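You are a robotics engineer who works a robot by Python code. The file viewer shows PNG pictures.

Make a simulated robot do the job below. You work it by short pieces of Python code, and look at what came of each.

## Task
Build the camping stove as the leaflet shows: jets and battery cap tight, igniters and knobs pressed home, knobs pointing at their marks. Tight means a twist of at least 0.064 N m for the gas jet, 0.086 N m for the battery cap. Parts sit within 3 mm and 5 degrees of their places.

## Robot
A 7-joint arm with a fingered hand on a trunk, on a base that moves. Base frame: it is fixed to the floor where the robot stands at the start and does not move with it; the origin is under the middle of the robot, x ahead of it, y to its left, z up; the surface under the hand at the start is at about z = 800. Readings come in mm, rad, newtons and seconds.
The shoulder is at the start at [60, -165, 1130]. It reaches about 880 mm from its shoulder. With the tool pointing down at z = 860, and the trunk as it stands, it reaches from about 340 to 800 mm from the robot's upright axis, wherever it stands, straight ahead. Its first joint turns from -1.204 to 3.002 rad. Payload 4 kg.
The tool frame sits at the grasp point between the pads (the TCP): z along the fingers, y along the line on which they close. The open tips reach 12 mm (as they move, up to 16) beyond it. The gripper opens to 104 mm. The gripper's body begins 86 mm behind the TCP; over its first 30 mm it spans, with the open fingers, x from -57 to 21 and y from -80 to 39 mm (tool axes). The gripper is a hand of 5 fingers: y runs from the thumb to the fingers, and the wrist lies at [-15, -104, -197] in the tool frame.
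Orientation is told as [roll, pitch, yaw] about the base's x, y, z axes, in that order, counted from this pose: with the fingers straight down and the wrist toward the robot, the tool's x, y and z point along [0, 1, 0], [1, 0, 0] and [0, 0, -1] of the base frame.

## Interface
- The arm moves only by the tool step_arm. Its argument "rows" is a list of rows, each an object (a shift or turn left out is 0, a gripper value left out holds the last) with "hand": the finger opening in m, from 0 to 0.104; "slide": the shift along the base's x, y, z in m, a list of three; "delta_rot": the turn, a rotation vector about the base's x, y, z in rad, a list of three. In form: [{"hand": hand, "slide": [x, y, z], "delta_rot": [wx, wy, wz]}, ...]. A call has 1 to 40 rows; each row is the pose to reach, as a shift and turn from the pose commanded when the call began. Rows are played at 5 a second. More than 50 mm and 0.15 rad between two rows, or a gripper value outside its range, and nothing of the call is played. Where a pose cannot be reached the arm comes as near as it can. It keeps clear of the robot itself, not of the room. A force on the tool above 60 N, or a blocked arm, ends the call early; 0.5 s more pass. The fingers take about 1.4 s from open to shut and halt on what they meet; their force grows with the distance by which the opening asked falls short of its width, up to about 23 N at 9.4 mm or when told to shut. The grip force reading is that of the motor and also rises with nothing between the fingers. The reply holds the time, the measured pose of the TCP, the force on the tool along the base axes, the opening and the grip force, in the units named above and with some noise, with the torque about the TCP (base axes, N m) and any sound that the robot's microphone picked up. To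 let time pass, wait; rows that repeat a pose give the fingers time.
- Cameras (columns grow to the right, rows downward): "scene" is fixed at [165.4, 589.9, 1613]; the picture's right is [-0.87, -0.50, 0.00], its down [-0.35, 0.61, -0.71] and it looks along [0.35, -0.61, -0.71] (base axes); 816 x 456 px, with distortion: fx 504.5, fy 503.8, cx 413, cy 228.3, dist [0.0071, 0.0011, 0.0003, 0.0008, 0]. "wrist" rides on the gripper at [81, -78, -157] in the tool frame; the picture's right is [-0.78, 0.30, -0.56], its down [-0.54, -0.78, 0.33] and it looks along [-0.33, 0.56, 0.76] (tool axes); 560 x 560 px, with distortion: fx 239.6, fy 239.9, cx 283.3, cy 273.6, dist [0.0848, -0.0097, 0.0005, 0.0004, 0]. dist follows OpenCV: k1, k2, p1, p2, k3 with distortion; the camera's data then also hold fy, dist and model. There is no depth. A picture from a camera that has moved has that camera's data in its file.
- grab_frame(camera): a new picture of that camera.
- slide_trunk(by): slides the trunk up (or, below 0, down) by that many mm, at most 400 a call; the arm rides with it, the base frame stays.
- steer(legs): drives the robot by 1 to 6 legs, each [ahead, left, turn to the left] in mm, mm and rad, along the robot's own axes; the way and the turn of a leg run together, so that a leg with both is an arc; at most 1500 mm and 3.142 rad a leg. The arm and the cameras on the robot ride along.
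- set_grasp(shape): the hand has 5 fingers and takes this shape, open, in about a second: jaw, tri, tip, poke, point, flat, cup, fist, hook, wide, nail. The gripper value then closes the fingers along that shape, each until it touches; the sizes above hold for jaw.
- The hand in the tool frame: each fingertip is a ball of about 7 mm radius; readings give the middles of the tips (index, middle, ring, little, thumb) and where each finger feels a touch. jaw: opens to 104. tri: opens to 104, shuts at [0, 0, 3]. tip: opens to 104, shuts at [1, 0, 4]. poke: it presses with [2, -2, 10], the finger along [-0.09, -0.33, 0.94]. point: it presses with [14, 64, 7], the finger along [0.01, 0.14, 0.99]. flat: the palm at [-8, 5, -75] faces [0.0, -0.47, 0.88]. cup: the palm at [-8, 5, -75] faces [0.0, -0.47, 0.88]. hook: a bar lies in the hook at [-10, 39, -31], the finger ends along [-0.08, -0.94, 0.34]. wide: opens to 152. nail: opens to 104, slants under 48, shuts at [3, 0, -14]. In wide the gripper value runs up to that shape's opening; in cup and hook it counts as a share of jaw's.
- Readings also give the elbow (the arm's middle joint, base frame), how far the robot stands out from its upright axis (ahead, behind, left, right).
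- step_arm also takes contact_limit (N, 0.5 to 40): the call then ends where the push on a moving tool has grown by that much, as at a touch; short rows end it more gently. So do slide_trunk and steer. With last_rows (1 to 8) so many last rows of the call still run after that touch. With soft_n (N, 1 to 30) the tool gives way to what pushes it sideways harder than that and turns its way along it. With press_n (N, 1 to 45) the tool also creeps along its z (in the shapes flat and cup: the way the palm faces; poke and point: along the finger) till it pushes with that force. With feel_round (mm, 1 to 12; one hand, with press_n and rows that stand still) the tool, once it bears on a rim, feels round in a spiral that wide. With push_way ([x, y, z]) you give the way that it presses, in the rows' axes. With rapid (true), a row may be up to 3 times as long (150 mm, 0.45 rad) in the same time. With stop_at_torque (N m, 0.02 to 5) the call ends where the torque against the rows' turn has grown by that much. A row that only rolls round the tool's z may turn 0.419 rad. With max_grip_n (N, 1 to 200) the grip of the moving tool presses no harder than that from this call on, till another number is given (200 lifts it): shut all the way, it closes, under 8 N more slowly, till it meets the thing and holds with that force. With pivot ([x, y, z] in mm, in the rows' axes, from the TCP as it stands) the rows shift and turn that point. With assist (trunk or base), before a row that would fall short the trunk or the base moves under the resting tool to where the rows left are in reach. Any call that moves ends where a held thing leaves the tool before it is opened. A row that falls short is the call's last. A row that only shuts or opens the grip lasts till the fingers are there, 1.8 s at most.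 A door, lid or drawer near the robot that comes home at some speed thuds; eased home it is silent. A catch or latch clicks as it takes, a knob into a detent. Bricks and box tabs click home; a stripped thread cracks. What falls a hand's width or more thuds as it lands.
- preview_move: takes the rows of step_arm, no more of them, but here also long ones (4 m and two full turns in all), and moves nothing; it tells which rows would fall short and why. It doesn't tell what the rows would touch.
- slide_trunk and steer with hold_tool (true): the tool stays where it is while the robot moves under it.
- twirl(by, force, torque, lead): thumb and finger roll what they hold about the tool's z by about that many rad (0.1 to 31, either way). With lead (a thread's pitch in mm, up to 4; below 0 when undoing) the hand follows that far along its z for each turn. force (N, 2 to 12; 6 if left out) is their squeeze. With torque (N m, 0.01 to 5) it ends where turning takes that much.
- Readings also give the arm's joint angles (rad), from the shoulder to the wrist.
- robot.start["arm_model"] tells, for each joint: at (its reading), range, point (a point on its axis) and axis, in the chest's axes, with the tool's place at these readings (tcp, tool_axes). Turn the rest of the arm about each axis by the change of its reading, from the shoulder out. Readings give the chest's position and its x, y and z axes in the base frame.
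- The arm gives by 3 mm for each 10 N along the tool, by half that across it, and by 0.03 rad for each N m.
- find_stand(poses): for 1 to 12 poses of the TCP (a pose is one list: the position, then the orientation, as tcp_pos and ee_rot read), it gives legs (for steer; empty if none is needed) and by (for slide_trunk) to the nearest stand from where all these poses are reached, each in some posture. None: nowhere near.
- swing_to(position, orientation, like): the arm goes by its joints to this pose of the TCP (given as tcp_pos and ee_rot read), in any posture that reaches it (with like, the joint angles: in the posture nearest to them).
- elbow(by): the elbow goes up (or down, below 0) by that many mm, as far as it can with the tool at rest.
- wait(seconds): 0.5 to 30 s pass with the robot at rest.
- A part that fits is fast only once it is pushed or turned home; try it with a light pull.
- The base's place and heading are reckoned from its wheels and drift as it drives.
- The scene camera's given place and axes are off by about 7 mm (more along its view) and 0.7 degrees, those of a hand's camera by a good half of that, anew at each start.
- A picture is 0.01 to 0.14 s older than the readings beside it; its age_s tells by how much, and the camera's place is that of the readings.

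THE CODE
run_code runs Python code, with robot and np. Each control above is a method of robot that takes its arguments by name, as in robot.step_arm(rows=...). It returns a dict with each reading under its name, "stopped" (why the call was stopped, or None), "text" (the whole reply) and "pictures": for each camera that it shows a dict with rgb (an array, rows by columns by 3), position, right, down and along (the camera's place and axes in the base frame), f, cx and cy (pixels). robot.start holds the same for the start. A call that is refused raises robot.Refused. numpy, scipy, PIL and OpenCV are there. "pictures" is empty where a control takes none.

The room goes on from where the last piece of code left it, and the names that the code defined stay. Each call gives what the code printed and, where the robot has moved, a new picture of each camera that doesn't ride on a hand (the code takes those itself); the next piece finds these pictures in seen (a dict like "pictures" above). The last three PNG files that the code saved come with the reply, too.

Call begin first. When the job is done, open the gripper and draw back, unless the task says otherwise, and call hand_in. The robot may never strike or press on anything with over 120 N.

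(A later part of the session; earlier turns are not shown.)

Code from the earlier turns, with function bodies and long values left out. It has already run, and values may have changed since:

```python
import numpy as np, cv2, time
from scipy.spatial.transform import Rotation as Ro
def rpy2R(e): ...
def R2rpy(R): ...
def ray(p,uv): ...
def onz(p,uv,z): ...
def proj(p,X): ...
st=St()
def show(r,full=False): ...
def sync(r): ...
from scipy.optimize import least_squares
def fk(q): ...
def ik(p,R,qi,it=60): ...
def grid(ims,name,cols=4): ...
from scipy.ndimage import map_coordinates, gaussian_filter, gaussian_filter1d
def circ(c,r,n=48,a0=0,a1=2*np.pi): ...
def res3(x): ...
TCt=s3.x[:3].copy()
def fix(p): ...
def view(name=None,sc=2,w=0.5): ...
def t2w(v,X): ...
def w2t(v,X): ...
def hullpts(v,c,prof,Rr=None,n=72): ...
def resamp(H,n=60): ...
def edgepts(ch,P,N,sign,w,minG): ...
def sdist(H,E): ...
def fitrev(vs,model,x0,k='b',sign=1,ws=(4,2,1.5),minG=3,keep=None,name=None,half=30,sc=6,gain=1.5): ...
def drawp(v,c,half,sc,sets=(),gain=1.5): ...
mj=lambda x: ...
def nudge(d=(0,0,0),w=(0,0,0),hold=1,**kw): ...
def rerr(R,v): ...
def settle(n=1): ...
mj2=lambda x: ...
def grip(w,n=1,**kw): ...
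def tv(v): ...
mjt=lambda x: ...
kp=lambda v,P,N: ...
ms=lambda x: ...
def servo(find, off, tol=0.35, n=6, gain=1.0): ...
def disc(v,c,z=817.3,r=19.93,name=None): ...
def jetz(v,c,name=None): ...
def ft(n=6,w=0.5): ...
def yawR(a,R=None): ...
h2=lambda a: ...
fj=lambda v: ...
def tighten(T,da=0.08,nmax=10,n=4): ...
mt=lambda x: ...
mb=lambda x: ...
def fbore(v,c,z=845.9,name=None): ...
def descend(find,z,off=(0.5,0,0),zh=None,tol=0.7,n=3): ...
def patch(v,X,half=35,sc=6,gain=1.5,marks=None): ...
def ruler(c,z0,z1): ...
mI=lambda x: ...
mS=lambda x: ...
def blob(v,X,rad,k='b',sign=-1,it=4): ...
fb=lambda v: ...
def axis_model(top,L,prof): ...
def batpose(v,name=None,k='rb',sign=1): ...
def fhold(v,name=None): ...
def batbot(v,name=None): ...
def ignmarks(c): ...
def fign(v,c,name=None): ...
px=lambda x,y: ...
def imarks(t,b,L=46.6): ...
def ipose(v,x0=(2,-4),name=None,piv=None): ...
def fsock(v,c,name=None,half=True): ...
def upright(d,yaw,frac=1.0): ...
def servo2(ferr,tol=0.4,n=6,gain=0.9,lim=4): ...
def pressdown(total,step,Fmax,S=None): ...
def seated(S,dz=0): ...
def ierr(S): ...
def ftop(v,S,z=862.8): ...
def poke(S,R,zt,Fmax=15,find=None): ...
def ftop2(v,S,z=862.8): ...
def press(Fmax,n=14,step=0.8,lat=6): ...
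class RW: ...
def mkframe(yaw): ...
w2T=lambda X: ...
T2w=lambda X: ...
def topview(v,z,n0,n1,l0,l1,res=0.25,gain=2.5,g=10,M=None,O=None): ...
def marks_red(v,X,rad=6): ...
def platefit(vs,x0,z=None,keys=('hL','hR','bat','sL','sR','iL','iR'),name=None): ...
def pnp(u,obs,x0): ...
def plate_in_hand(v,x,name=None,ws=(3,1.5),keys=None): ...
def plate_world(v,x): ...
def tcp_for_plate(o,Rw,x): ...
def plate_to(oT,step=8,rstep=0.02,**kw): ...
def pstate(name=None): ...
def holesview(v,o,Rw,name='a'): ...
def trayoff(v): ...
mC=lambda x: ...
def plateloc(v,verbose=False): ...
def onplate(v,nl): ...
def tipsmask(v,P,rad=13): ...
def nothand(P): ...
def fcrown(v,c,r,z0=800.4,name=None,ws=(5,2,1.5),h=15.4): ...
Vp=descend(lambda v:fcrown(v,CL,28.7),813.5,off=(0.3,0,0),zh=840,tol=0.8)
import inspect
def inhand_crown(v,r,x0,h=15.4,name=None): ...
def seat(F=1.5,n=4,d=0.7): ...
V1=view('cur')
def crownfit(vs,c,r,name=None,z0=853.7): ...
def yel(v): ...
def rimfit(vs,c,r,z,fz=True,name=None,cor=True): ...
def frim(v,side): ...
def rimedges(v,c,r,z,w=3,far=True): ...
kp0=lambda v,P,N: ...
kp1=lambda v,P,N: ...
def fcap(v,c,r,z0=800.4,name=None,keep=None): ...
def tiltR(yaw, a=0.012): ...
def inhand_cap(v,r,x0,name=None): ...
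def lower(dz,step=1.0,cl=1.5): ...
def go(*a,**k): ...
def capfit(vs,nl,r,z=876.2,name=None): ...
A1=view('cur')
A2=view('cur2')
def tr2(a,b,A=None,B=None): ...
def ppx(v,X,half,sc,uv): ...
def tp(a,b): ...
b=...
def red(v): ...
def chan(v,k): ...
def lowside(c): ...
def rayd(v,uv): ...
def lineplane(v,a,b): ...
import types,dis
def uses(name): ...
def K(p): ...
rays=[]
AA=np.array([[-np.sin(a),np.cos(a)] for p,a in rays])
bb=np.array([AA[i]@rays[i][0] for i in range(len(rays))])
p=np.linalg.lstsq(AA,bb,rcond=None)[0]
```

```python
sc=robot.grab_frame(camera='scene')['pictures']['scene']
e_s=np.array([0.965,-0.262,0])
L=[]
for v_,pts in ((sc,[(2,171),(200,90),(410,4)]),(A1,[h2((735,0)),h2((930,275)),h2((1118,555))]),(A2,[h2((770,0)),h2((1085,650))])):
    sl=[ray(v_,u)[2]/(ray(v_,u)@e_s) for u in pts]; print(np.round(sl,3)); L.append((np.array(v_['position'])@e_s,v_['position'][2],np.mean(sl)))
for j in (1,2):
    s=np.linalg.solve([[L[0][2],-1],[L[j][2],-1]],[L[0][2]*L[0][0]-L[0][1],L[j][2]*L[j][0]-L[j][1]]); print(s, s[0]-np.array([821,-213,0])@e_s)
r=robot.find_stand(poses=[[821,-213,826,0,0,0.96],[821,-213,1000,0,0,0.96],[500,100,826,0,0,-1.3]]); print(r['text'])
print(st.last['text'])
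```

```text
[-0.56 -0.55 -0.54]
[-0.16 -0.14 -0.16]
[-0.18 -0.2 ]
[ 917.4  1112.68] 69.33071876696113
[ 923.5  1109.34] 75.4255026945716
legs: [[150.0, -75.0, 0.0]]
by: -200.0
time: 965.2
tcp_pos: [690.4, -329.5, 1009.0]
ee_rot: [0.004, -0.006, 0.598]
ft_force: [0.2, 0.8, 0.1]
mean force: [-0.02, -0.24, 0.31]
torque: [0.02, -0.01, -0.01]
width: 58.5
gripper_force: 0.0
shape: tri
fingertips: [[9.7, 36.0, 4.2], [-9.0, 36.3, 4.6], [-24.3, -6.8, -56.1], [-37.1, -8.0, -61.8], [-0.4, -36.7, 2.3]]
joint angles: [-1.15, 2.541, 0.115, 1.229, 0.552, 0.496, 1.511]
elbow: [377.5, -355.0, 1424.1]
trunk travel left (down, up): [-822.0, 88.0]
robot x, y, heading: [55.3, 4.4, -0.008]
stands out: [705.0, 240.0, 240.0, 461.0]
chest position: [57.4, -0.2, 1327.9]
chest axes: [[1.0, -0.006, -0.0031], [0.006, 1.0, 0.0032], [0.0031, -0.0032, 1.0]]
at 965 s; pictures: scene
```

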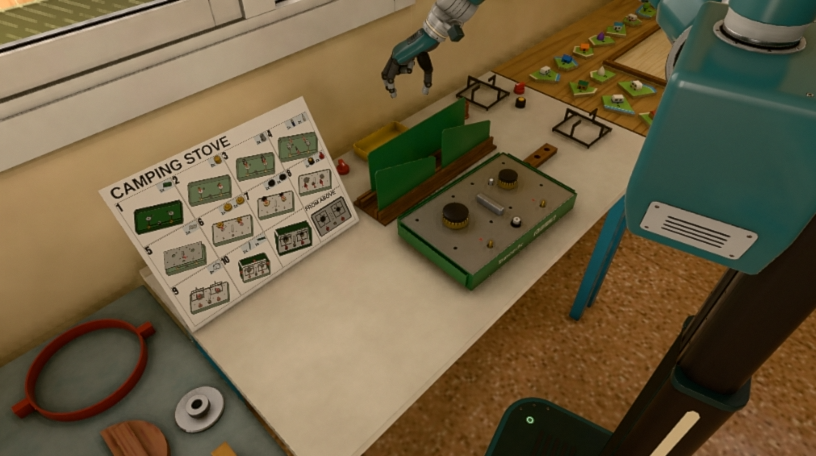

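```python
def onplane(v,uv,n,d):
    r_=ray(v,uv); o=np.array(v['position']); n=np.array(n,float); return o+r_*(d-o@n)/(r_@n)
for yy in (90,110,130):
    print(yy,[np.round(onplane(sc,u,[0,1,0],yy)) for u in ((628,232),(757,275),(672,92))])
for yy in (40,60):
    print('col',yy,[np.round(onplane(sc,u,[0,1,0],yy)) for u in ((678,355),(622,440),(722,285))])
go([470,-250,1010],rpy2R([0,0,0.3]),step=35,rstep=0.12)
print(st.last['joint angles'],st.last['elbow'],st.last['chest position'])
```

```text
90 [array([ 153.,   90., 1179.]), array([  14.,   90., 1181.]), array([ 166.,   90., 1363.])]
110 [array([ 153.,  110., 1196.]), array([  20.,  110., 1198.]), array([ 166.,  110., 1373.])]
130 [array([ 154.,  130., 1213.]), array([  26.,  130., 1215.]), array([ 166.,  130., 1383.])]
col 40 [array([ 19.,  40., 937.]), array([ 14.,  40., 630.]), array([  24.,   40., 1103.])]
col 60 [array([ 25.,  60., 962.]), array([ 20.,  60., 666.]), array([  29.,   60., 1121.])]
t=967.2 pos=[469.9, -248.3, 1010.9] rot=[0.003, -0.002, 0.301] F=[0.6, -0.4, 0.4] T=[0.0, 0.01, 0.02] w=58.5 gf=0.1 stop=None joints allow a turn about the tool's z of: [1.92, -6.283]
[-0.703, 2.019, 0.049, 2.274, 0.412, -0.464, 1.452] [221.2, -470.3, 1428.5] [57.3, -0.7, 1329.4]
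at 967 s; pictures: scene
```

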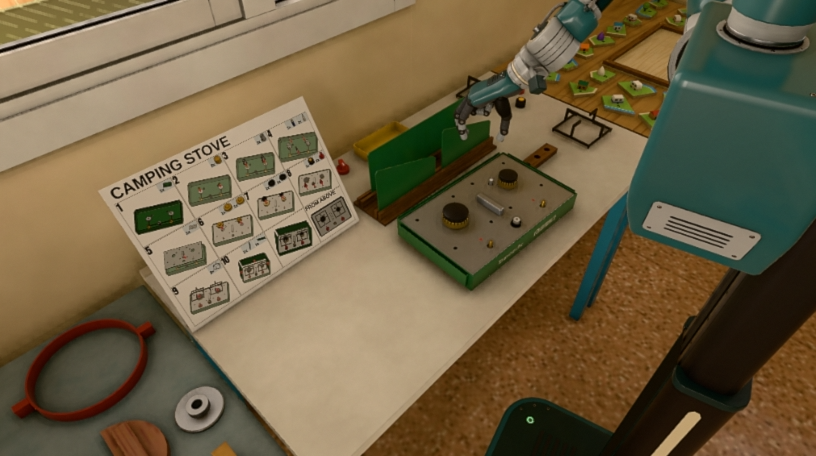

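```python
r=robot.steer(legs=[[80,-40,0]],hold_tool=True); show(r); print(r['robot x, y, heading'])
r=robot.slide_trunk(by=-150,hold_tool=True); show(r); sync(r); print(r['chest position'],r['joint angles'],r['elbow'])
def prevpath(ways):
    rows=[]
    for p,R in ways:
        rows.append({'slide':((np.array(p,float)-st.p)/1000).tolist(),'delta_rot':Ro.from_matrix(R@st.R.T).as_rotvec().tolist()})
    t=robot.preview_move(rows=rows)['text']; print(t.split('\nfingertips')[0]); return t
prevpath([([700,-270,975],rpy2R([0,0,0.96])),([821,-213,975],rpy2R([0,0,0.96])),([821,-213,826],rpy2R([0,0,0.96]))]);
```

```text
t=969.6 pos=[469.7, -249.8, 1009.0] rot=[0.003, 0.0, 0.301] F=[0.3, -0.4, 0.0] T=[0.02, 0.0, -0.01] w=58.5 gf=0.0 stop=None cut short: leg 1
[118.5, -29.2, -0.009]
t=970.6 pos=[469.9, -249.6, 1008.9] rot=[0.003, -0.002, 0.301] F=[-0.2, -1.0, -0.9] T=[0.02, -0.01, -0.01] w=58.5 gf=0.0 stop=None out of reach, approached as far as the arm can: row 1
[120.0, -34.2, 1310.3] [-0.499, 1.929, -0.131, 2.52, 0.361, -0.646, 1.443] [249.1, -514.5, 1403.2]
would fall short: row 3 (row 3: the arm is stretched; short by 20.0 mm and 0.0 rad; the last pose is in reach with the trunk moved by -50.0 mm; with assist the robot looks for a place from which the rows are in reach)
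at 971 s; pictures: scene
```

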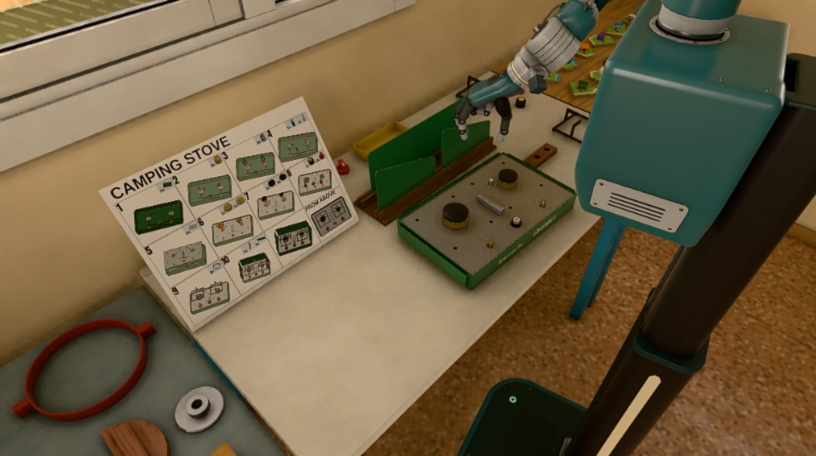

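```python
go([640,-280,1000],rpy2R([0,0,0.6]),step=35,rstep=0.12)
r=robot.slide_trunk(by=-110,hold_tool=True); show(r); sync(r); st.R=rpy2R([0,0,0.6]); print(r['chest position'],r['joint angles'],r['elbow'])
prevpath([([700,-270,975],rpy2R([0,0,0.96])),([821,-213,975],rpy2R([0,0,0.96])),([821,-213,826],rpy2R([0,0,0.96]))]);
```

```text
t=972.2 pos=[640.1, -281.3, 999.1] rot=[-0.001, -0.001, 0.601] F=[-0.1, -0.4, -0.5] T=[0.01, 0.01, 0.03] w=58.5 gf=0.1 stop=None joints allow a turn about the tool's z of: [1.745, -1.222]
t=974.6 pos=[640.2, -282.1, 998.2] rot=[-0.001, -0.001, 0.601] F=[0.5, -0.3, -0.3] T=[-0.02, -0.01, -0.01] w=58.5 gf=0.0 stop=None 
[120.2, -32.0, 1203.0] [-0.565, 2.564, -0.054, 1.915, 0.483, 0.241, 1.614] [344.3, -384.9, 1434.5]
would fall short: row 2, 3 (row 2: joint 1, 2 at its end (1 is at the shoulder); short by 39.0 mm and 0.0 rad; another posture of the arm reaches the last pose; with assist the robot looks for a place from which the rows are in reach)
at 975 s; pictures: scene
```

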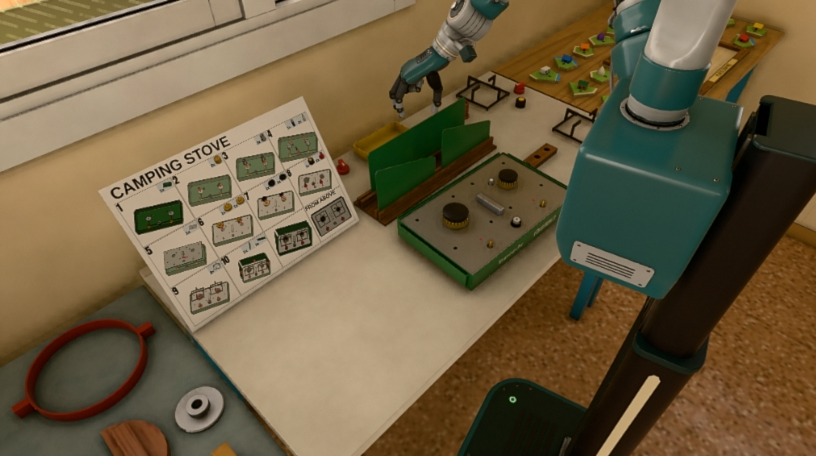

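```python
r=robot.elbow(by=-230); show(r); print(r['chest position'],r['joint angles'],r['elbow'])
prevpath([([700,-270,975],rpy2R([0,0,0.96])),([821,-213,975],rpy2R([0,0,0.96])),([821,-213,826],rpy2R([0,0,0.96]))]);
```

```text
t=976.8 pos=[640.4, -282.0, 998.2] rot=[-0.002, -0.001, 0.602] F=[-0.4, -0.2, 0.7] T=[-0.01, 0.0, 0.0] w=58.5 gf=0.0 stop=None out of reach, approached as far as the arm can: row 1
[120.3, -33.4, 1202.6] [-0.653, 2.136, 0.353, 1.913, -1.157, 0.447, 3.011] [305.1, -478.5, 1338.7]
would fall short: row 2, 3 (row 2: joint 1, 2 at its end (1 is at the shoulder); short by 39.0 mm and 0.0 rad; another posture of the arm reaches the last pose; with assist the robot looks for a place from which the rows are in reach)
at 977 s; pictures: scene
```

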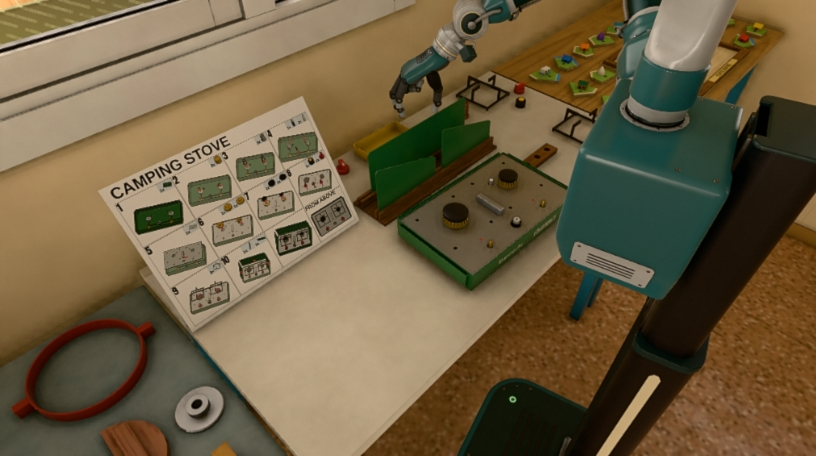

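```python
AM=robot.start['arm_model']; QA=np.array(AM['at']); QR=np.array(AM['range']); PT=np.array(AM['point']); AX=np.array(AM['axis']); AX=AX/np.linalg.norm(AX,axis=1)[:,None]
def FK(q,r=None,pts=False):
    r=r or st.last
    Cp=np.array(r['chest position']); Ca=np.array(r['chest axes']).T
    Rr=np.eye(3); t=np.zeros(3); P=[]
    for i in range(7):
        P.append(Cp+Ca@(Rr@PT[i]+t))
        Ri=Ro.from_rotvec(AX[i]*(q[i]-QA[i])).as_matrix()
        t=t+Rr@(PT[i]-Ri@PT[i]); Rr=Rr@Ri
    p=Cp+Ca@(Rr@np.array(AM['tcp'])+t); R=Ca@Rr@np.array(AM['tool_axes']).T
    return (p,R,np.array(P)) if pts else (p,R)
r=robot.wait(seconds=0.5); st.last=r
print(FK(r['joint angles'],pts=True)[0],r['tcp_pos'],FK(r['joint angles'],pts=True)[2][[1,3,5]],r['elbow'])
def IK(p,R,q0,wq=0.5,r=None,mg=0.05):
    q0=np.array(q0,float)
    def f(q):
        pp,RR=FK(q,r); return np.r_[pp-p,200*Ro.from_matrix(RR@R.T).as_rotvec(),wq*(q-q0)]
    s=least_squares(f,np.clip(q0,QR[:,0]+mg+1e-3,QR[:,1]-mg-1e-3),bounds=(QR[:,0]+mg,QR[:,1]-mg)); return s.x,np.linalg.norm(s.fun[:6])
rng=np.random.default_rng(0)
def sols(p,R,n=40,r=None):
    out=[]
    for i in range(n):
        q,e=IK(np.array(p,float),R,QR[:,0]+(QR[:,1]-QR[:,0])*(0.15+0.7*rng.random(7)),0.05,r,0.15)
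        if e<1: out.append((min((q-QR[:,0]).min(),(QR[:,1]-q).min()),q,FK(q,r,True)[2][3]))
    out.sort(key=lambda a:-a[0]); return out
for m,q,e in sols([821,-213,826],rpy2R([0,0,0.96]))[:10]: print(round(m,2),q,e)
```

```text
[ 639.94 -277.61 1000.76] [640.3, -282.2, 998.1] [[ 178.44 -194.3  1202.53]
 [ 305.82 -478.6  1340.41]
 [ 562.07 -348.46 1198.13]] [303.6, -479.8, 1340.1]
0.69 [ 1.34  0.52 -1.73  0.72 -0.9   0.83  2.06] [ 473.1  -348.17 1128.01]
0.69 [ 1.19  0.51 -1.31  0.72 -1.29  0.95  2.14] [ 463.02 -346.61 1093.56]
0.69 [ 0.99  0.39 -0.63  0.72 -1.88  1.17  2.14] [ 453.39 -315.68 1042.13]
0.69 [ 0.97  0.35 -0.48  0.72 -2.01  1.22  2.12] [ 452.89 -304.26 1033.28]
0.69 [ 0.95  0.31 -0.36  0.72 -2.12  1.26  2.09] [ 453.02 -293.81 1027.14]
0.69 [ 0.94  0.29 -0.3   0.72  0.97 -1.28 -1.06] [ 453.3  -288.46 1024.64]
0.69 [ 0.94  0.29 -0.31  0.72  0.97 -1.28 -1.06] [ 453.29 -288.67 1024.73]
0.69 [ 0.94  0.3  -0.32  0.72 -2.16  1.28  2.08] [ 453.19 -289.93 1025.25]
0.69 [ 0.95  0.31 -0.35  0.72  1.02 -1.26 -1.05] [ 453.08 -292.99 1026.77]
0.69 [ 0.96  0.33 -0.43  0.72  1.09 -1.24 -1.03] [ 452.92 -300.04 1030.66]
at 977 s; pictures: scene
```

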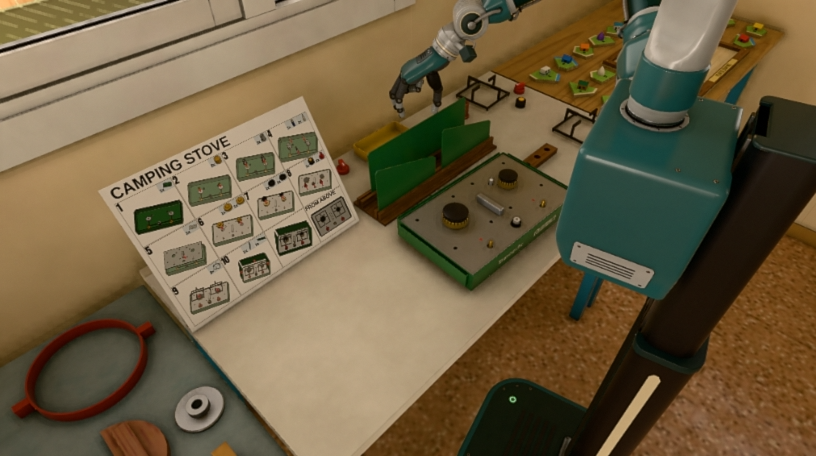

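```python
sync(st.last)
go([570,-330,1060],rpy2R([0,0,0.45]),step=30,rstep=0.1)
q0=np.array(st.last['joint angles']); print(q0)
pt=np.array([570,-330,1060.]); Rt_=rpy2R([0,0,0.45])
q1,e=IK(pt,Rt_,[1.4,1.2,-1.7,1.9,-1.0,0.6,2.0],0.3); print(q1,e)
for s in np.linspace(0,1,9):
    p,R,P=FK(q0+(q1-q0)*s,pts=True); print(np.round(p),np.round(R2rpy(R),2),'elb',np.round(P[3]),'wr',np.round(P[5]))
```

```text
t=978.6 pos=[569.0, -329.1, 1060.9] rot=[0.006, -0.001, 0.447] F=[0.1, 0.6, -0.4] T=[0.02, 0.02, -0.01] w=58.5 gf=0.0 stop=None joints allow a turn about the tool's z of: [0.175, -6.109]
[-0.07  2.24 -0.18  2.1  -0.9   0.42  2.91]
[-0.08  2.28 -0.21  2.09 -0.79  0.38  2.81] 0.002242260319302089
[ 570. -326. 1062.] [0.   0.   0.45] elb [ 209. -465. 1407.] wr [ 482. -385. 1259.]
[ 570. -327. 1062.] [0.   0.   0.45] elb [ 210. -464. 1409.] wr [ 482. -386. 1259.]
[ 570. -327. 1061.] [0.   0.   0.45] elb [ 210. -463. 1410.] wr [ 482. -386. 1259.]
[ 570. -327. 1061.] [0.   0.   0.45] elb [ 211. -462. 1411.] wr [ 483. -387. 1258.]
[ 570. -328. 1061.] [0.   0.   0.45] elb [ 211. -460. 1412.] wr [ 483. -387. 1258.]
[ 570. -328. 1061.] [0.   0.   0.45] elb [ 212. -459. 1414.] wr [ 483. -388. 1258.]
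[ 570. -329. 1060.] [0.   0.   0.45] elb [ 212. -458. 1415.] wr [ 483. -388. 1258.]
[ 570. -329. 1060.] [0.   0.   0.45] elb [ 212. -457. 1416.] wr [ 483. -388. 1257.]
[ 570. -330. 1060.] [ 0.   -0.    0.45] elb [ 213. -456. 1417.] wr [ 483. -389. 1257.]
at 979 s; pictures: scene
```

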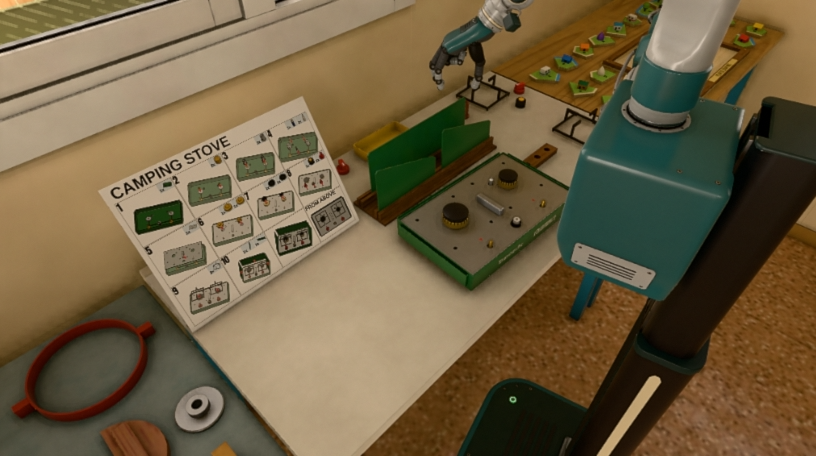

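```python
for pt_,yw in (([570,-330,1060.],0.45),([660,-280,1040.],0.7),([821,-213,975.],0.96)):
    S=sols(pt_,rpy2R([0,0,yw]),60); seen_=[]
    print(pt_)
    for m,q,e in S:
        if all(np.abs(q-s).max()>0.6 for s in seen_): seen_.append(q); print(' ',round(m,2),q,np.round(e))
```

```text
[570, -330, 1060.0]
  0.42 [-0.03  2.12 -0.15  2.09  2.06 -0.52 -0.1 ] [ 201. -487. 1375.]
  0.42 [ 1.49  1.55 -1.3   2.09  1.6  -1.09  0.1 ] [ 202. -535. 1204.]
  0.42 [ 0.81  1.54 -0.62  2.09  1.59 -1.11  0.1 ] [ 203. -535. 1198.]
  0.42 [ 0.34  1.25  0.05  2.09  1.43 -1.42  0.08] [ 230. -518. 1108.]
  0.33 [-0.83  1.59  1.    2.09  1.61 -1.07  0.1 ] [ 201. -535. 1210.]
  0.25 [-0.09  2.32 -0.23  2.09 -0.69  0.36  2.72] [ 216. -448. 1426.]
  0.21 [ 2.45 -0.19  2.28  2.09  1.56  1.13  0.98] [ 403. -148. 1453.]
  0.15 [ 2.58 -0.06  2.42  2.09 -1.69 -0.94 -2.15] [ 371. -189. 1482.]
[660, -280, 1040.0]
  0.72 [ 1.87  1.22 -1.83  1.79  1.79 -0.93 -0.19] [ 306. -509. 1236.]
  0.72 [ 1.36  1.21 -1.21  1.79  1.63 -1.11 -0.16] [ 312. -508. 1180.]
  0.55 [ 0.83  0.98 -0.44  1.79  1.38 -1.46 -0.18] [ 334. -474. 1083.]
  0.35 [-0.8   2.05  0.68  1.79  2.04 -0.71 -0.3 ] [ 307. -493. 1306.]
  0.15 [-0.55  2.42  0.13  1.79 -0.25  0.43  2.23] [ 327. -420. 1410.]
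  0.15 [ 2.26 -0.25  2.35  1.79  1.59  1.22  1.06] [ 444. -126. 1403.]
  0.15 [ 2.31  1.11 -2.42  1.79 -1.12  0.73  2.85] [ 306. -495. 1300.]
  0.15 [ 0.71  0.67 -0.07  1.79 -2.02  1.78  2.85] [ 367. -407. 1012.]
[821, -213, 975.0]
  0.86 [ 1.38  0.62 -1.25  0.94  1.75 -1.15 -0.75] [ 461. -378. 1153.]
  0.71 [ 1.62  0.63 -1.8   0.94 -0.95  0.96  2.3 ] [ 464. -381. 1212.]
  0.61 [ 1.21  0.53 -0.83  0.94 -1.72  1.32  2.39] [ 463. -357. 1109.]
  0.59 [ 1.15  0.47 -0.61  0.94  1.24 -1.41 -0.77] [ 465. -340. 1089.]
  0.33 [ 1.06  0.17  0.06  0.94  0.62 -1.68 -0.97] [ 479. -257. 1055.]
  0.25 [ 1.21 -0.15  0.81  0.94 -0.18 -1.76 -1.34] [ 500. -160. 1094.]
  0.17 [ 1.73 -0.23  2.04  0.94  1.84  1.38  1.4 ] [ 511. -137. 1245.]
  0.15 [ 1.3  -0.22  1.06  0.94  2.71  1.72  1.69] [ 505. -140. 1121.]
at 979 s; pictures: none, as the robot has not moved
```

```python
def swingcheck(q1,q0=None,n=11):
    q0=np.array(st.last['joint angles']) if q0 is None else q0
    for s in np.linspace(0,1,n):
        p,R,P=FK(q0+(np.array(q1)-q0)*s,pts=True); print(np.round(p),np.round(R2rpy(R),2),'cam',np.round(p+R@TCt),'elb',np.round(P[3]),'wr',np.round(P[5]))
swingcheck([1.49,1.55,-1.3,2.09,1.6,-1.09,0.1])
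print()
swingcheck([-0.03,2.12,-0.15,2.09,2.06,-0.52,-0.1])
print()
swingcheck([1.49,1.55,-1.3,2.09,1.6,-1.09,0.1],np.array([-0.03,2.12,-0.15,2.09,2.06,-0.52,-0.1]))
```

```text
[ 570. -326. 1062.] [0.   0.   0.45] cam [ 467. -287. 1215.] elb [ 209. -465. 1407.] wr [ 482. -385. 1259.]
[ 595. -329. 1101.] [ 0.02 -0.26  0.43] cam [ 461. -305. 1232.] elb [ 178. -479. 1389.] wr [ 465. -409. 1265.]
[ 619. -347. 1141.] [ 0.01 -0.5   0.35] cam [ 461. -322. 1241.] elb [ 154. -492. 1366.] wr [ 451. -428. 1265.]
[ 636. -378. 1172.] [ 0.01 -0.67  0.23] cam [ 468. -336. 1245.] elb [ 136. -504. 1339.] wr [ 441. -441. 1261.]
[ 645. -414. 1185.] [ 0.02 -0.76  0.07] cam [ 479. -348. 1244.] elb [ 127. -514. 1311.] wr [ 435. -448. 1255.]
[ 648. -444. 1178.] [ 0.04 -0.76 -0.08] cam [ 492. -357. 1239.] elb [ 125. -521. 1283.] wr [ 435. -450. 1248.]
[ 645. -457. 1154.] [ 0.03 -0.67 -0.16] cam [ 503. -358. 1229.] elb [ 130. -528. 1257.] wr [ 440. -446. 1243.]
[ 638. -449. 1122.] [ 0.01 -0.52 -0.14] cam [ 509. -350. 1218.] elb [ 142. -532. 1235.] wr [ 448. -438. 1241.]
[ 624. -421. 1091.] [-0.02 -0.34 -0.03] cam [ 506. -333. 1208.] elb [ 159. -535. 1219.] wr [ 459. -425. 1242.]
[ 602. -378. 1070.] [-0.03 -0.16  0.17] cam [ 492. -310. 1207.] elb [ 180. -536. 1208.] wr [ 471. -409. 1248.]
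[ 571. -331. 1062.] [-0.   -0.    0.45] cam [ 468. -291. 1215.] elb [ 202. -535. 1205.] wr [ 483. -390. 1259.]

[ 570. -326. 1062.] [0.   0.   0.45] cam [ 467. -287. 1215.] elb [ 209. -465. 1407.] wr [ 482. -385. 1259.]
[ 585. -302. 1079.] [ 0.04 -0.14  0.51] cam [ 466. -284. 1223.] elb [ 208. -467. 1404.] wr [ 483. -386. 1259.]
[ 605. -291. 1098.] [ 0.04 -0.27  0.52] cam [ 469. -283. 1228.] elb [ 208. -469. 1401.] wr [ 483. -386. 1259.]
[ 625. -291. 1114.] [ 0.01 -0.38  0.49] cam [ 476. -282. 1229.] elb [ 207. -472. 1398.] wr [ 483. -387. 1258.]
[ 641. -303. 1125.] [-0.03 -0.45  0.44] cam [ 485. -283. 1228.] elb [ 206. -474. 1395.] wr [ 483. -388. 1258.]
[ 651. -321. 1127.] [-0.07 -0.46  0.38] cam [ 494. -285. 1225.] elb [ 205. -476. 1392.] wr [ 483. -388. 1258.]
[ 651. -339. 1119.] [-0.11 -0.42  0.32] cam [ 500. -288. 1220.] elb [ 204. -478. 1389.] wr [ 483. -389. 1258.]
[ 642. -353. 1104.] [-0.13 -0.33  0.29] cam [ 501. -291. 1214.] elb [ 203. -481. 1385.] wr [ 483. -389. 1257.]
[ 623. -358. 1086.] [-0.12 -0.21  0.29] cam [ 496. -293. 1209.] elb [ 203. -483. 1382.] wr [ 483. -390. 1257.]
[ 599. -350. 1070.] [-0.08 -0.09  0.34] cam [ 484. -293. 1208.] elb [ 202. -485. 1379.] wr [ 483. -390. 1257.]
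[ 571. -332. 1059.] [ 0.   -0.    0.44] cam [ 468. -292. 1213.] elb [ 201. -487. 1376.] wr [ 483. -391. 1257.]

[ 571. -332. 1059.] [ 0.   -0.    0.44] cam [ 468. -292. 1213.] elb [ 201. -487. 1376.] wr [ 483. -391. 1257.]
[ 561. -354. 1064.] [ 0.01 -0.01  0.39] cam [ 460. -310. 1217.] elb [ 176. -497. 1359.] wr [ 469. -410. 1260.]
[ 553. -369. 1065.] [ 0.02 -0.02  0.35] cam [ 452. -324. 1219.] elb [ 157. -506. 1338.] wr [ 457. -425. 1260.]
[ 546. -378. 1063.] [ 0.04 -0.03  0.33] cam [ 446. -334. 1217.] elb [ 144. -514. 1315.] wr [ 449. -435. 1256.]
[ 543. -380. 1060.] [ 0.06 -0.04  0.32] cam [ 443. -339. 1215.] elb [ 137. -521. 1291.] wr [ 445. -441. 1252.]
[ 542. -378. 1056.] [ 0.08 -0.04  0.32] cam [ 443. -339. 1211.] elb [ 136. -527. 1268.] wr [ 445. -442. 1247.]
[ 544. -372. 1053.] [ 0.09 -0.04  0.33] cam [ 445. -335. 1209.] elb [ 142. -531. 1247.] wr [ 449. -438. 1243.]
[ 549. -363. 1051.] [ 0.08 -0.04  0.36] cam [ 450. -328. 1208.] elb [ 152. -534. 1229.] wr [ 455. -431. 1242.]
[ 556. -352. 1052.] [ 0.07 -0.03  0.39] cam [ 455. -318. 1208.] elb [ 166. -535. 1216.] wr [ 464. -420. 1244.]
[ 563. -341. 1056.] [ 0.04 -0.02  0.42] cam [ 462. -305. 1210.] elb [ 184. -536. 1207.] wr [ 474. -406. 1250.]
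[ 571. -331. 1062.] [-0.   -0.    0.45] cam [ 468. -291. 1215.] elb [ 202. -535. 1205.] wr [ 483. -390. 1259.]
at 979 s; pictures: none, as the robot has not moved
```

```python
r=robot.swing_to(position=[570,-330,1060],orientation=[0,0,0.45],like=[1.49,1.55,-1.3,2.09,1.6,-1.09,0.1]); st.last=r; show(r); print(r['joint angles'],r['elbow'])
st.p=np.array([570,-330,1060.]); st.R=rpy2R([0,0,0.45])
t=prevpath([([700,-270,990],rpy2R([0,0,0.96])),([821,-213,960],rpy2R([0,0,0.96])),([821,-213,826],rpy2R([0,0,0.96]))])
assert 'every row' in t
go([700,-270,990],rpy2R([0,0,0.96]),step=30,rstep=0.1,hand=34)
go([800,-222,965],step=20)
go([800,-222,920],step=12,contact_limit=3)
A3=view('cur'); print(A3['r']['joint angles'],A3['r']['elbow'],A3['r']['fingertips'])
```

```text
t=982.3 pos=[569.5, -330.0, 1059.4] rot=[0.002, 0.0, 0.451] F=[-0.5, -0.9, 0.7] T=[0.0, 0.05, 0.01] w=58.5 gf=0.0 stop=None 
[1.014, 1.539, -0.817, 2.103, 1.587, -1.108, 0.115] [204.6, -530.8, 1199.4]
every row is in reach
t=984.1 pos=[698.9, -268.5, 990.7] rot=[0.003, -0.005, 0.961] F=[0.5, -0.1, -0.4] T=[0.0, 0.0, -0.01] w=33.9 gf=0.0 stop=None joints allow a turn about the tool's z of: [3.491, -2.269]
t=985.9 pos=[799.0, -223.2, 965.5] rot=[-0.002, 0.001, 0.96] F=[0.2, -0.2, 0.0] T=[0.0, -0.04, 0.01] w=33.9 gf=0.0 stop=None joints allow a turn about the tool's z of: [2.967, -0.698]
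t=988.5 pos=[800.1, -222.7, 920.6] rot=[-0.002, 0.001, 0.96] F=[0.0, -0.6, 0.1] T=[-0.03, -0.02, 0.04] w=33.9 gf=0.0 stop=None joints allow a turn about the tool's z of: [2.967, -0.524]
[1.131, 0.634, -0.946, 1.059, 1.508, -1.185, -0.74] [437.3, -382.6, 1092.5] [[8.9, 24.0, 4.3], [-8.9, 24.0, 4.3], [-24.7, -7.4, -55.0], [-36.8, -8.4, -62.5], [-0.3, -25.5, 3.2]]
at 989 s; pictures: scene, cur.png
```

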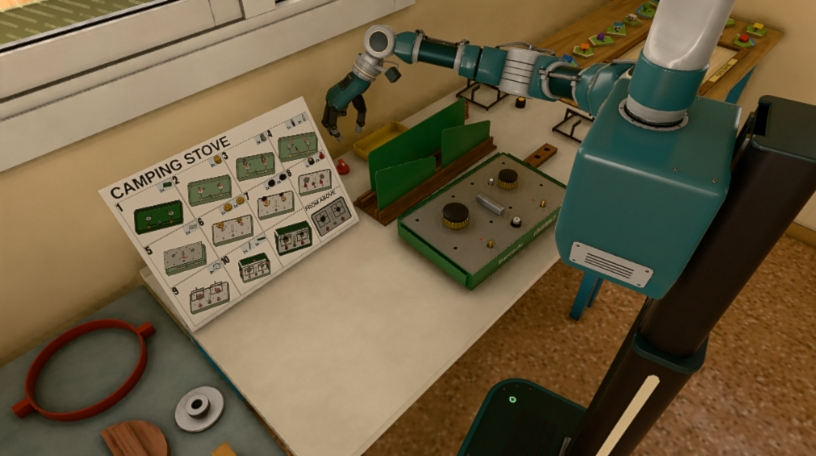

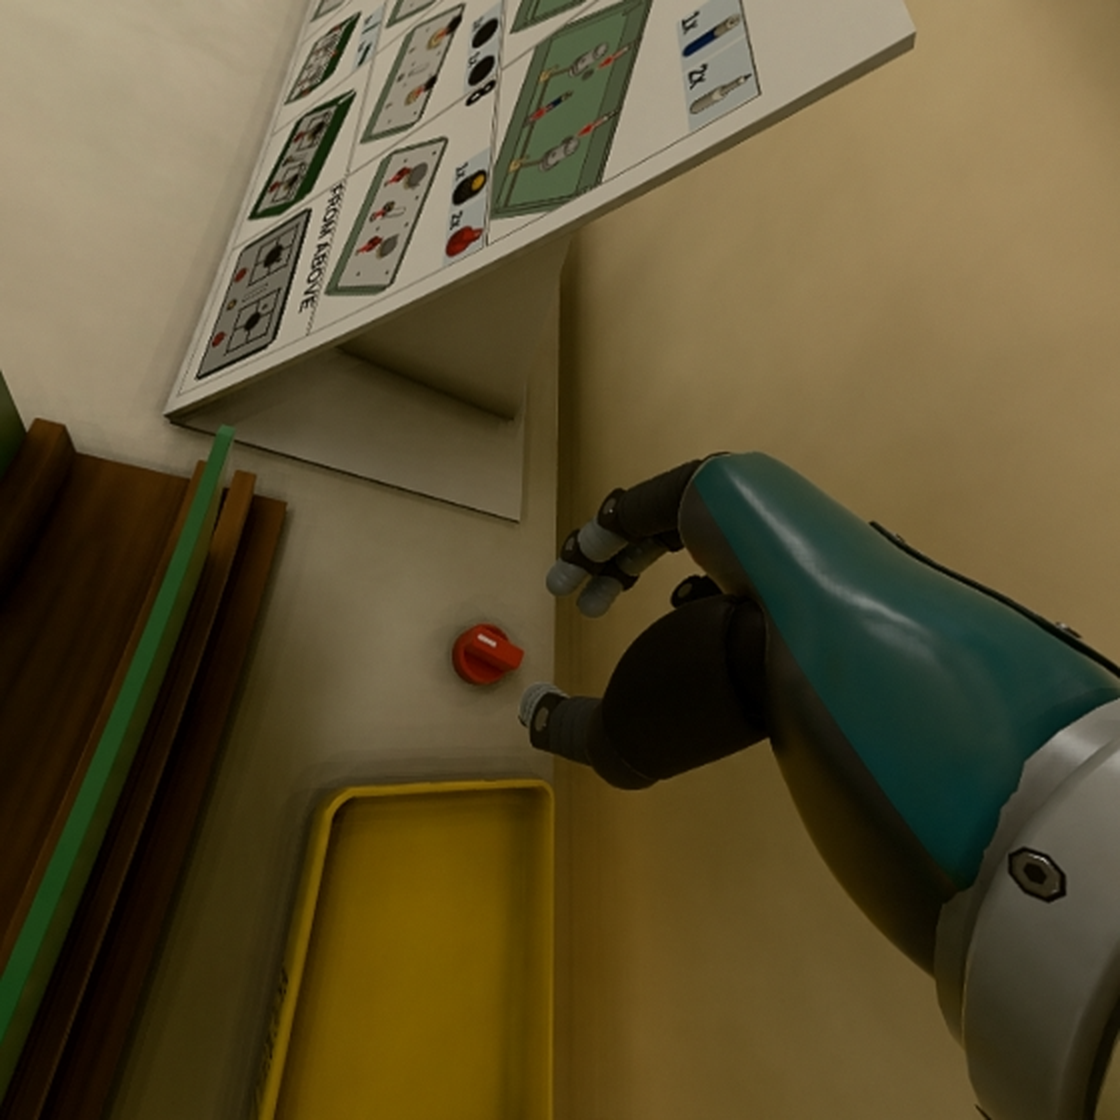

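```python
from scipy.spatial import ConvexHull
def nred(v):
    a=v['rgb'].astype(float); return 200*(a[...,0]-a[...,1])/(a[...,0]+a[...,1]+8)
def hull2(v,X):
    U=proj(v,X); return U[ConvexHull(U).vertices]
def inpoly(H,P,mg=0.0):
    e=np.roll(H,-1,0)-H; n=np.c_[e[:,1],-e[:,0]]/np.linalg.norm(e,axis=1)[:,None]
    return ((P[:,None,:]-H[None])*n[None]).sum(2).max(1)
def outline(Hs,ds=1.5):
    P=[];N=[];I=[]
    for k,H in enumerate(Hs):
        e=np.roll(H,-1,0)-H; L=np.linalg.norm(e,axis=1); cum=np.r_[0,np.cumsum(L)]
        s=np.arange(0,cum[-1],ds); i=np.clip(np.searchsorted(cum,s,side='right')-1,0,len(H)-1)
        p=H[i]+e[i]*((s-cum[i])/L[i])[:,None]; n=np.c_[e[i,1],-e[i,0]]/L[i][:,None]
        m=np.ones(len(p),bool)
        for j,G in enumerate(Hs):
            if j!=k: m&=inpoly(G,p)>0.8
        P.append(p[m]);N.append(n[m]);I.append(np.full(m.sum(),k))
    return np.vstack(P),np.vstack(N),np.concatenate(I)
def fitparts(vs,model,x0,ch,sign=-1,ws=(4,2,1.5),keep=None,name=None,minG=4,half=30,sc=9,gain=2.0,extra=None,xs=1.0):
    x=np.array(x0,float); C=[ch(v) for v in vs]
    for w in ws:
        Es=[]
        for v,c in zip(vs,C):
            P,N,I=outline([hull2(v,X) for X in model(x)])
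            m=(P.min(1)>6)&(P.max(1)<553)
            if keep is not None: m&=keep(v,P,N)
            Es.append([edgepts(c,P[m&(I==k)],N[m&(I==k)],sign,w,minG) if (m&(I==k)).any() else np.zeros((0,2)) for k in range(I.max()+1)])
        def f(y):
            M=model(y); o=[inpoly(hull2(v,M[k]),np.array(E)) for v,EE in zip(vs,Es) for k,E in enumerate(EE) if len(E)]
            if extra: o.append(extra(y))
            return np.concatenate(o)
        s=least_squares(f,x,loss='cauchy',f_scale=0.4,x_scale=xs); x=s.x
    if name:
        ims=[]
        for v,EE in zip(vs,Es):
            P,N,I=outline([hull2(v,X) for X in model(x)],2.5)
            ims.append(drawp(v,(P.max(0)+P.min(0))/2,half,sc,[(P,(0,255,255)),(np.vstack([E for E in EE if len(E)]),(0,0,255))],float(gain)))
        grid(ims,name,min(3,len(ims)))
    return x,float(np.median(np.abs(s.fun))),len(s.fun)
def box(x0,x1,y0,y1,z0,z1): return np.array([[a,b,c] for a in(x0,x1) for b in(y0,y1) for c in(z0,z1)],float)
def knobparts(g):
    r,hb,L,Wd,H=g
    return [np.vstack([circ([0,0,0],r,32),circ([0,0,hb],r,32)]),box(-L,L,-Wd,Wd,hb,H)]
def place(parts,c,R): return [X@R.T+c for X in parts]
def Rz(a): return Ro.from_rotvec([0,0,a]).as_matrix()
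x,m,n_=fitparts([A1,A2,A3],lambda x:place(knobparts(x[3:]),np.r_[x[:2],800.4],Rz(x[2])),[820,-212,2.53,17,12,16,5,31],nred,name='f0',half=24,sc=11)
print(x,m,n_)
```

```text
[ 820.56 -211.93    2.56   16.44   10.85   15.27    5.23   27.05] 0.19513276675390534 145
at 989 s; pictures: f0.png
```

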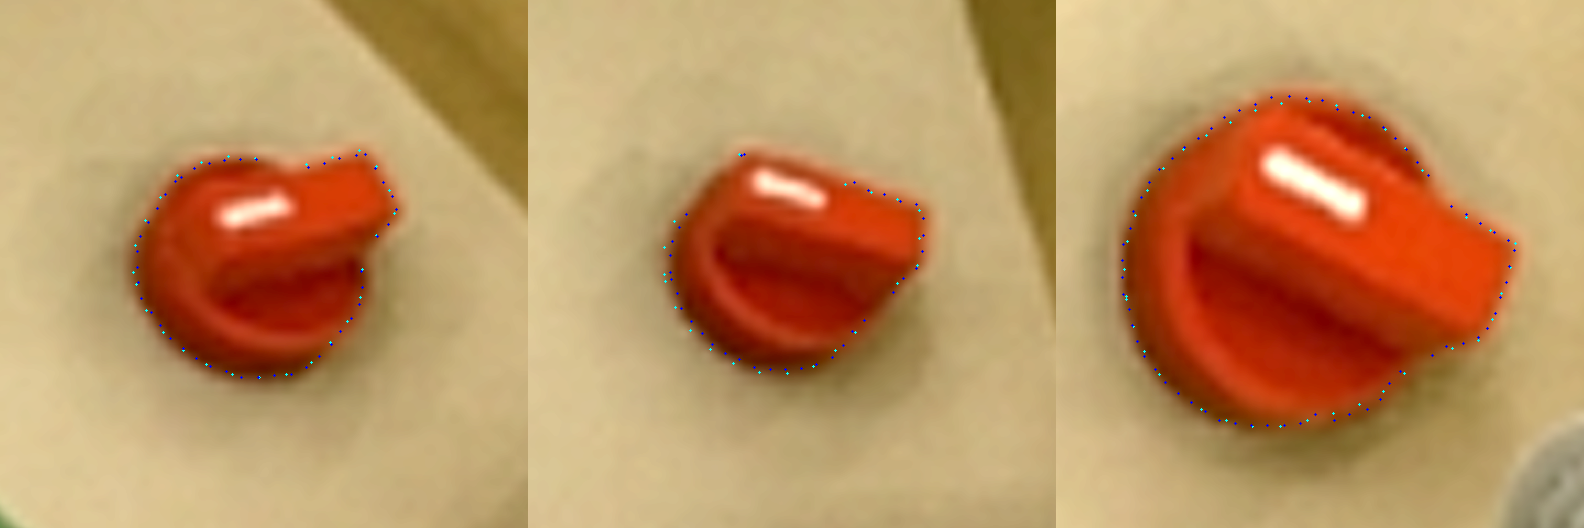

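```python
KG=x[3:].copy(); K1=np.r_[x[:2],800.4]; K1a=x[2]
def whiteline(v,c,a,H):
    # centroid and heading of the white pointer line, on the fin's top plane
    u=np.array([np.cos(a),np.sin(a),0]); w=np.array([-u[1],u[0],0])
    S,T=np.meshgrid(np.arange(-1,16.01,0.25),np.arange(-4,4.01,0.25))
    X=np.r_[c[:2],c[2]+H]+S.reshape(-1,1)*u+T.reshape(-1,1)*w
    g=map_coordinates(v['rgb'][...,2].astype(float),proj(v,X)[:,::-1].T,order=1)
    wt=np.clip(g-0.4*g.max(),0,None); m=(X*wt[:,None]).sum(0)/wt.sum()
    D=(X-m)[:,:2]; ev,V_=np.linalg.eigh((D*wt[:,None]).T@D/wt.sum()); d=V_[:,1]*np.sign(V_[:,1]@u[:2])
    return m,np.arctan2(d[1],d[0]),np.sqrt(ev*12)
def redkeep(v,P,N):
    g=v['rgb'].astype(float); ins=map_coordinates(nred(v),(P-2.5*N)[:,::-1].T,order=1); out=map_coordinates(g.mean(2),(P+2.5*N)[:,::-1].T,order=1)
    return (ins>90)&~((P[:,1]>343)&(P[:,0]>255)&(P[:,1]<410)&(P[:,0]<330))
def fknob(v,c,a,name=None,ws=(4,2,1.5)):
    x,m,n_=fitparts([v],lambda x:place(knobparts(KG),np.r_[x[:2],c[2]],Rz(x[2])),[c[0],c[1],a],nred,keep=redkeep,name=name,half=35,sc=11,ws=ws,xs=[1,1,0.05])
    cc=np.r_[x[:2],c[2]]; wl=whiteline(v,cc,x[2],KG[4]+0.3)
    return cc,x[2],wl[1],(wl[0]-cc)[:2]@Rz(x[2])[:2,:2]
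for v_ in (A1,A2,A3): print(fknob(v_,K1,K1a))
go(np.r_[K1[:2],900],rpy2R([0,0,K1a-np.pi/2]),step=10,contact_limit=3,hand=30)
go(np.r_[K1[:2],850],step=10,contact_limit=3)
v,e=servo(lambda v:fknob(v,K1,K1a)[0],np.array([0,0,25.]),tol=0.8,n=3)
A4=view('cur'); print(fknob(A4,K1,K1a,'f0'))
```

```text
(array([ 820.57, -212.27,  800.4 ]), np.float64(2.5261644385680966), np.float64(2.560282149843507), array([ 8.3 , -0.13]))
(array([ 821.99, -211.67,  800.4 ]), np.float64(2.465003221288287), np.float64(2.5385332127628524), array([8.57, 0.4 ]))
(array([ 820.4 , -211.76,  800.4 ]), np.float64(2.5621919910241315), np.float64(2.552738727368917), array([ 8.18, -0.71]))
t=990.7 pos=[819.5, -212.9, 901.8] rot=[0.0, 0.003, 0.989] F=[-0.3, -0.2, 0.6] T=[-0.04, -0.02, -0.01] w=29.2 gf=0.1 stop=None joints allow a turn about the tool's z of: [2.618, -0.349]
t=993.2 pos=[821.2, -211.6, 850.4] rot=[0.0, 0.001, 0.989] F=[-0.5, 0.0, -0.5] T=[0.03, -0.01, -0.02] w=29.2 gf=0.0 stop=None joints allow a turn about the tool's z of: [2.618, -0.175]
servo 0 [ 820.18 -211.21  800.4 ] err [-0.44  0.07] z 850.4 rot [ 1.67 -1.55  4.8 ]
(array([ 820.21, -211.02,  800.4 ]), np.float64(2.558332999657011), np.float64(2.536859767768269), array([ 8.02, -0.59]))
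at 994 s; pictures: scene, cur.png, f0.png
```

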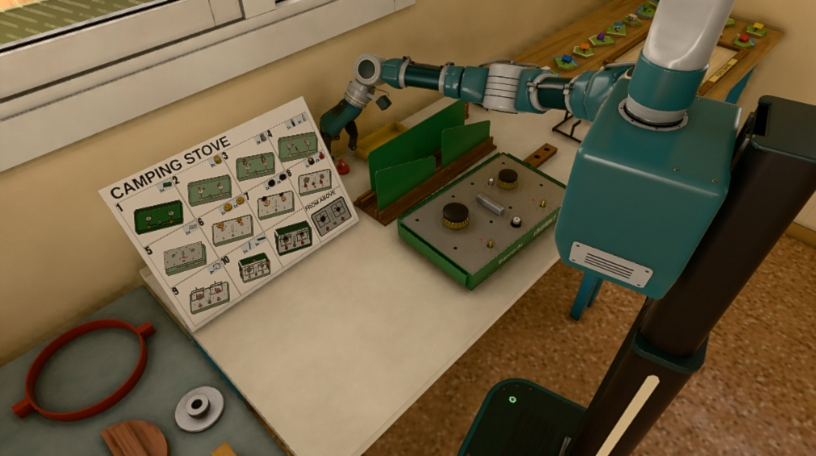

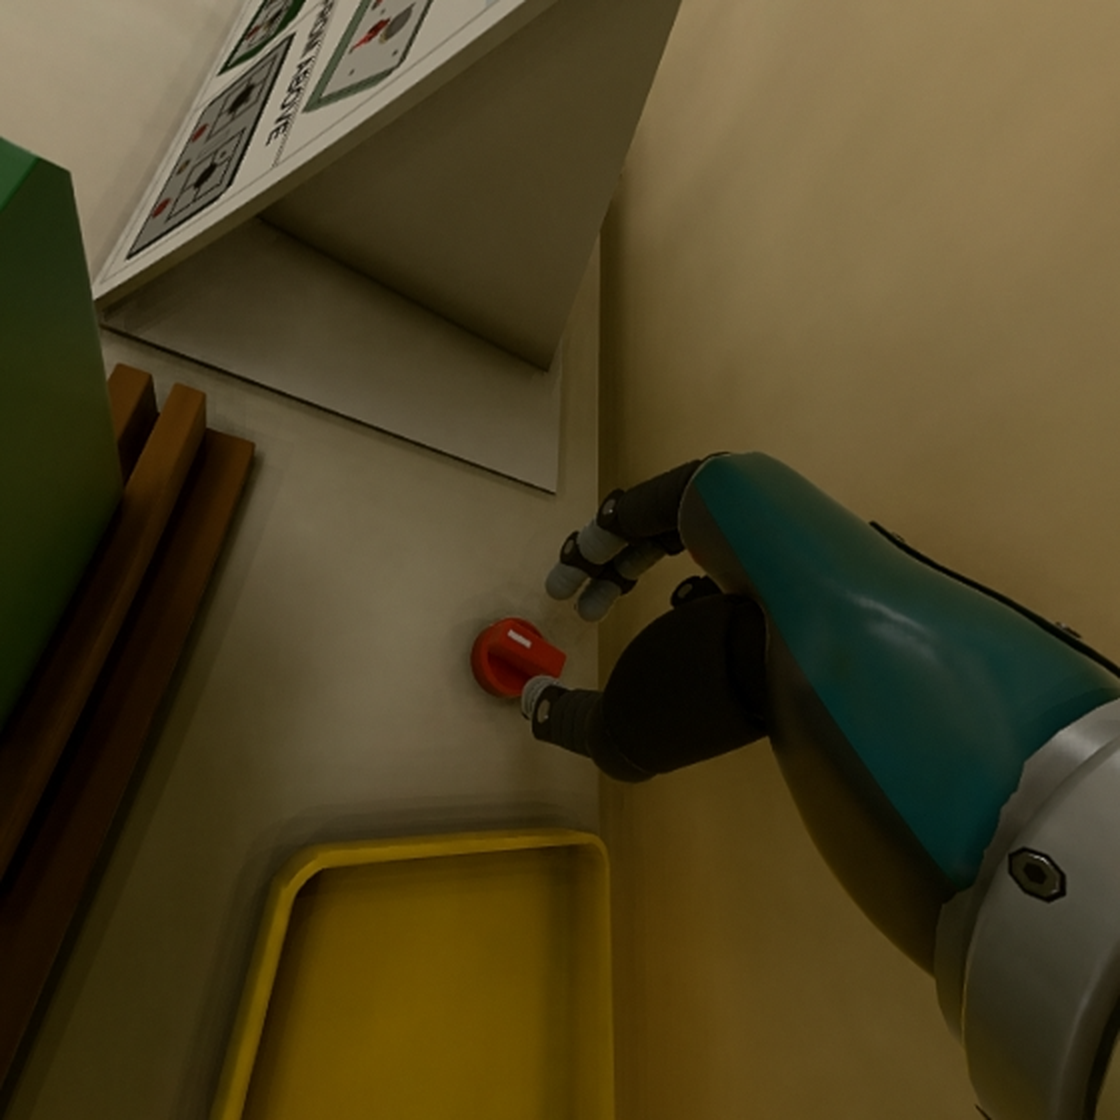

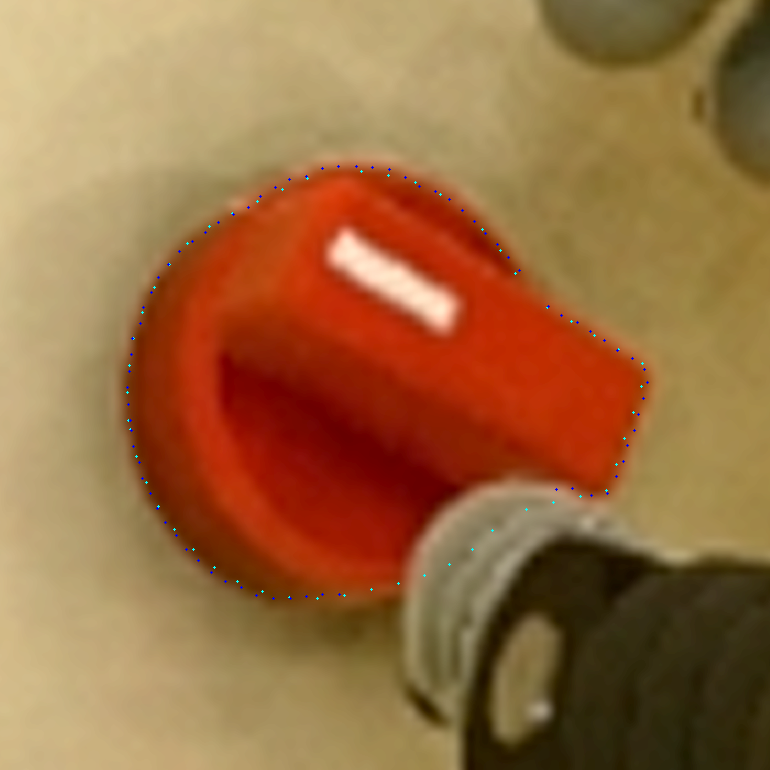

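```python
r=go(np.r_[st.p[:2],825],step=4,contact_limit=2.5); assert not r['stopped']
v=view(); cc=fknob(v,K1,K1a); print(cc,w2t(v,cc[0]))
grip(16,1,max_grip_n=7); r=grip(0,2,max_grip_n=7)
v=view(); cc=fknob(v,K1,K1a,'f0'); print(cc,w2t(v,cc[0])); KH=w2t(v,cc[0]); Vk=v
go(st.p+[0,0,15],step=4)
v=view('cur'); show(v['r'])
```

```text
t=996.1 pos=[820.6, -211.5, 823.9] rot=[0.0, 0.0, 0.986] F=[-0.1, 0.2, 0.0] T=[0.0, 0.03, 0.01] w=29.2 gf=0.0 stop=None joints allow a turn about the tool's z of: [2.443, -0.175]
(array([ 819.83, -211.55,  800.4 ]), np.float64(2.549861414899777), np.float64(2.5436716568702584), array([ 8.08, -0.63])) [ 0.85  0.02 24.47]
t=997.9 pos=[820.6, -211.8, 824.1] rot=[0.0, 0.0, 0.986] F=[0.2, -0.4, 0.6] T=[0.0, -0.02, 0.04] w=16.9 gf=0.1 stop=None mean force: [-0.08, -0.07, -0.22] | joints allow a turn about the tool's z of: [2.443, -0.175]
t=999.0 pos=[820.5, -211.7, 824.2] rot=[0.0, 0.0, 0.986] F=[0.4, 0.9, 0.3] T=[-0.02, 0.0, 0.02] w=10.8 gf=7.2 stop=None mean force: [0.13, 0.03, 0.14] | touch: [[8.5, 6.0, 3.6], [-8.4, 6.2, 3.3], -, -, [1.5, -5.9, 2.7]] | joints allow a turn about the tool's z of: [2.443, -0.175]
(array([ 819.22, -212.76,  800.4 ]), np.float64(2.5935271771504738), np.float64(2.565437649217534), array([ 8.25, -1.19])) [ 0.67 -1.37 24.47]
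t=1000.7 pos=[821.8, -211.1, 840.0] rot=[0.0, 0.0, 0.986] F=[0.0, 0.6, 0.0] T=[-0.02, -0.01, 0.05] w=10.4 gf=7.0 stop=None touch: [[9.9, 5.2, 3.5], [-8.4, 5.7, 3.0], -, -, [0.4, -7.0, 2.2]] | joints allow a turn about the tool's z of: [2.618, -0.175]
t=1001.2 pos=[821.8, -211.3, 839.8] rot=[0.0, 0.002, 0.986] F=[0.1, -0.2, 0.0] T=[-0.03, 0.02, 0.02] w=10.4 gf=7.1 stop=None mean force: [-0.27, -0.03, -0.26] | touch: [[8.9, 5.6, 3.6], [-9.0, 6.2, 2.9], -, -, [0.1, -7.1, 2.6]]
at 1001 s; pictures: scene, f0.png, cur.png
```

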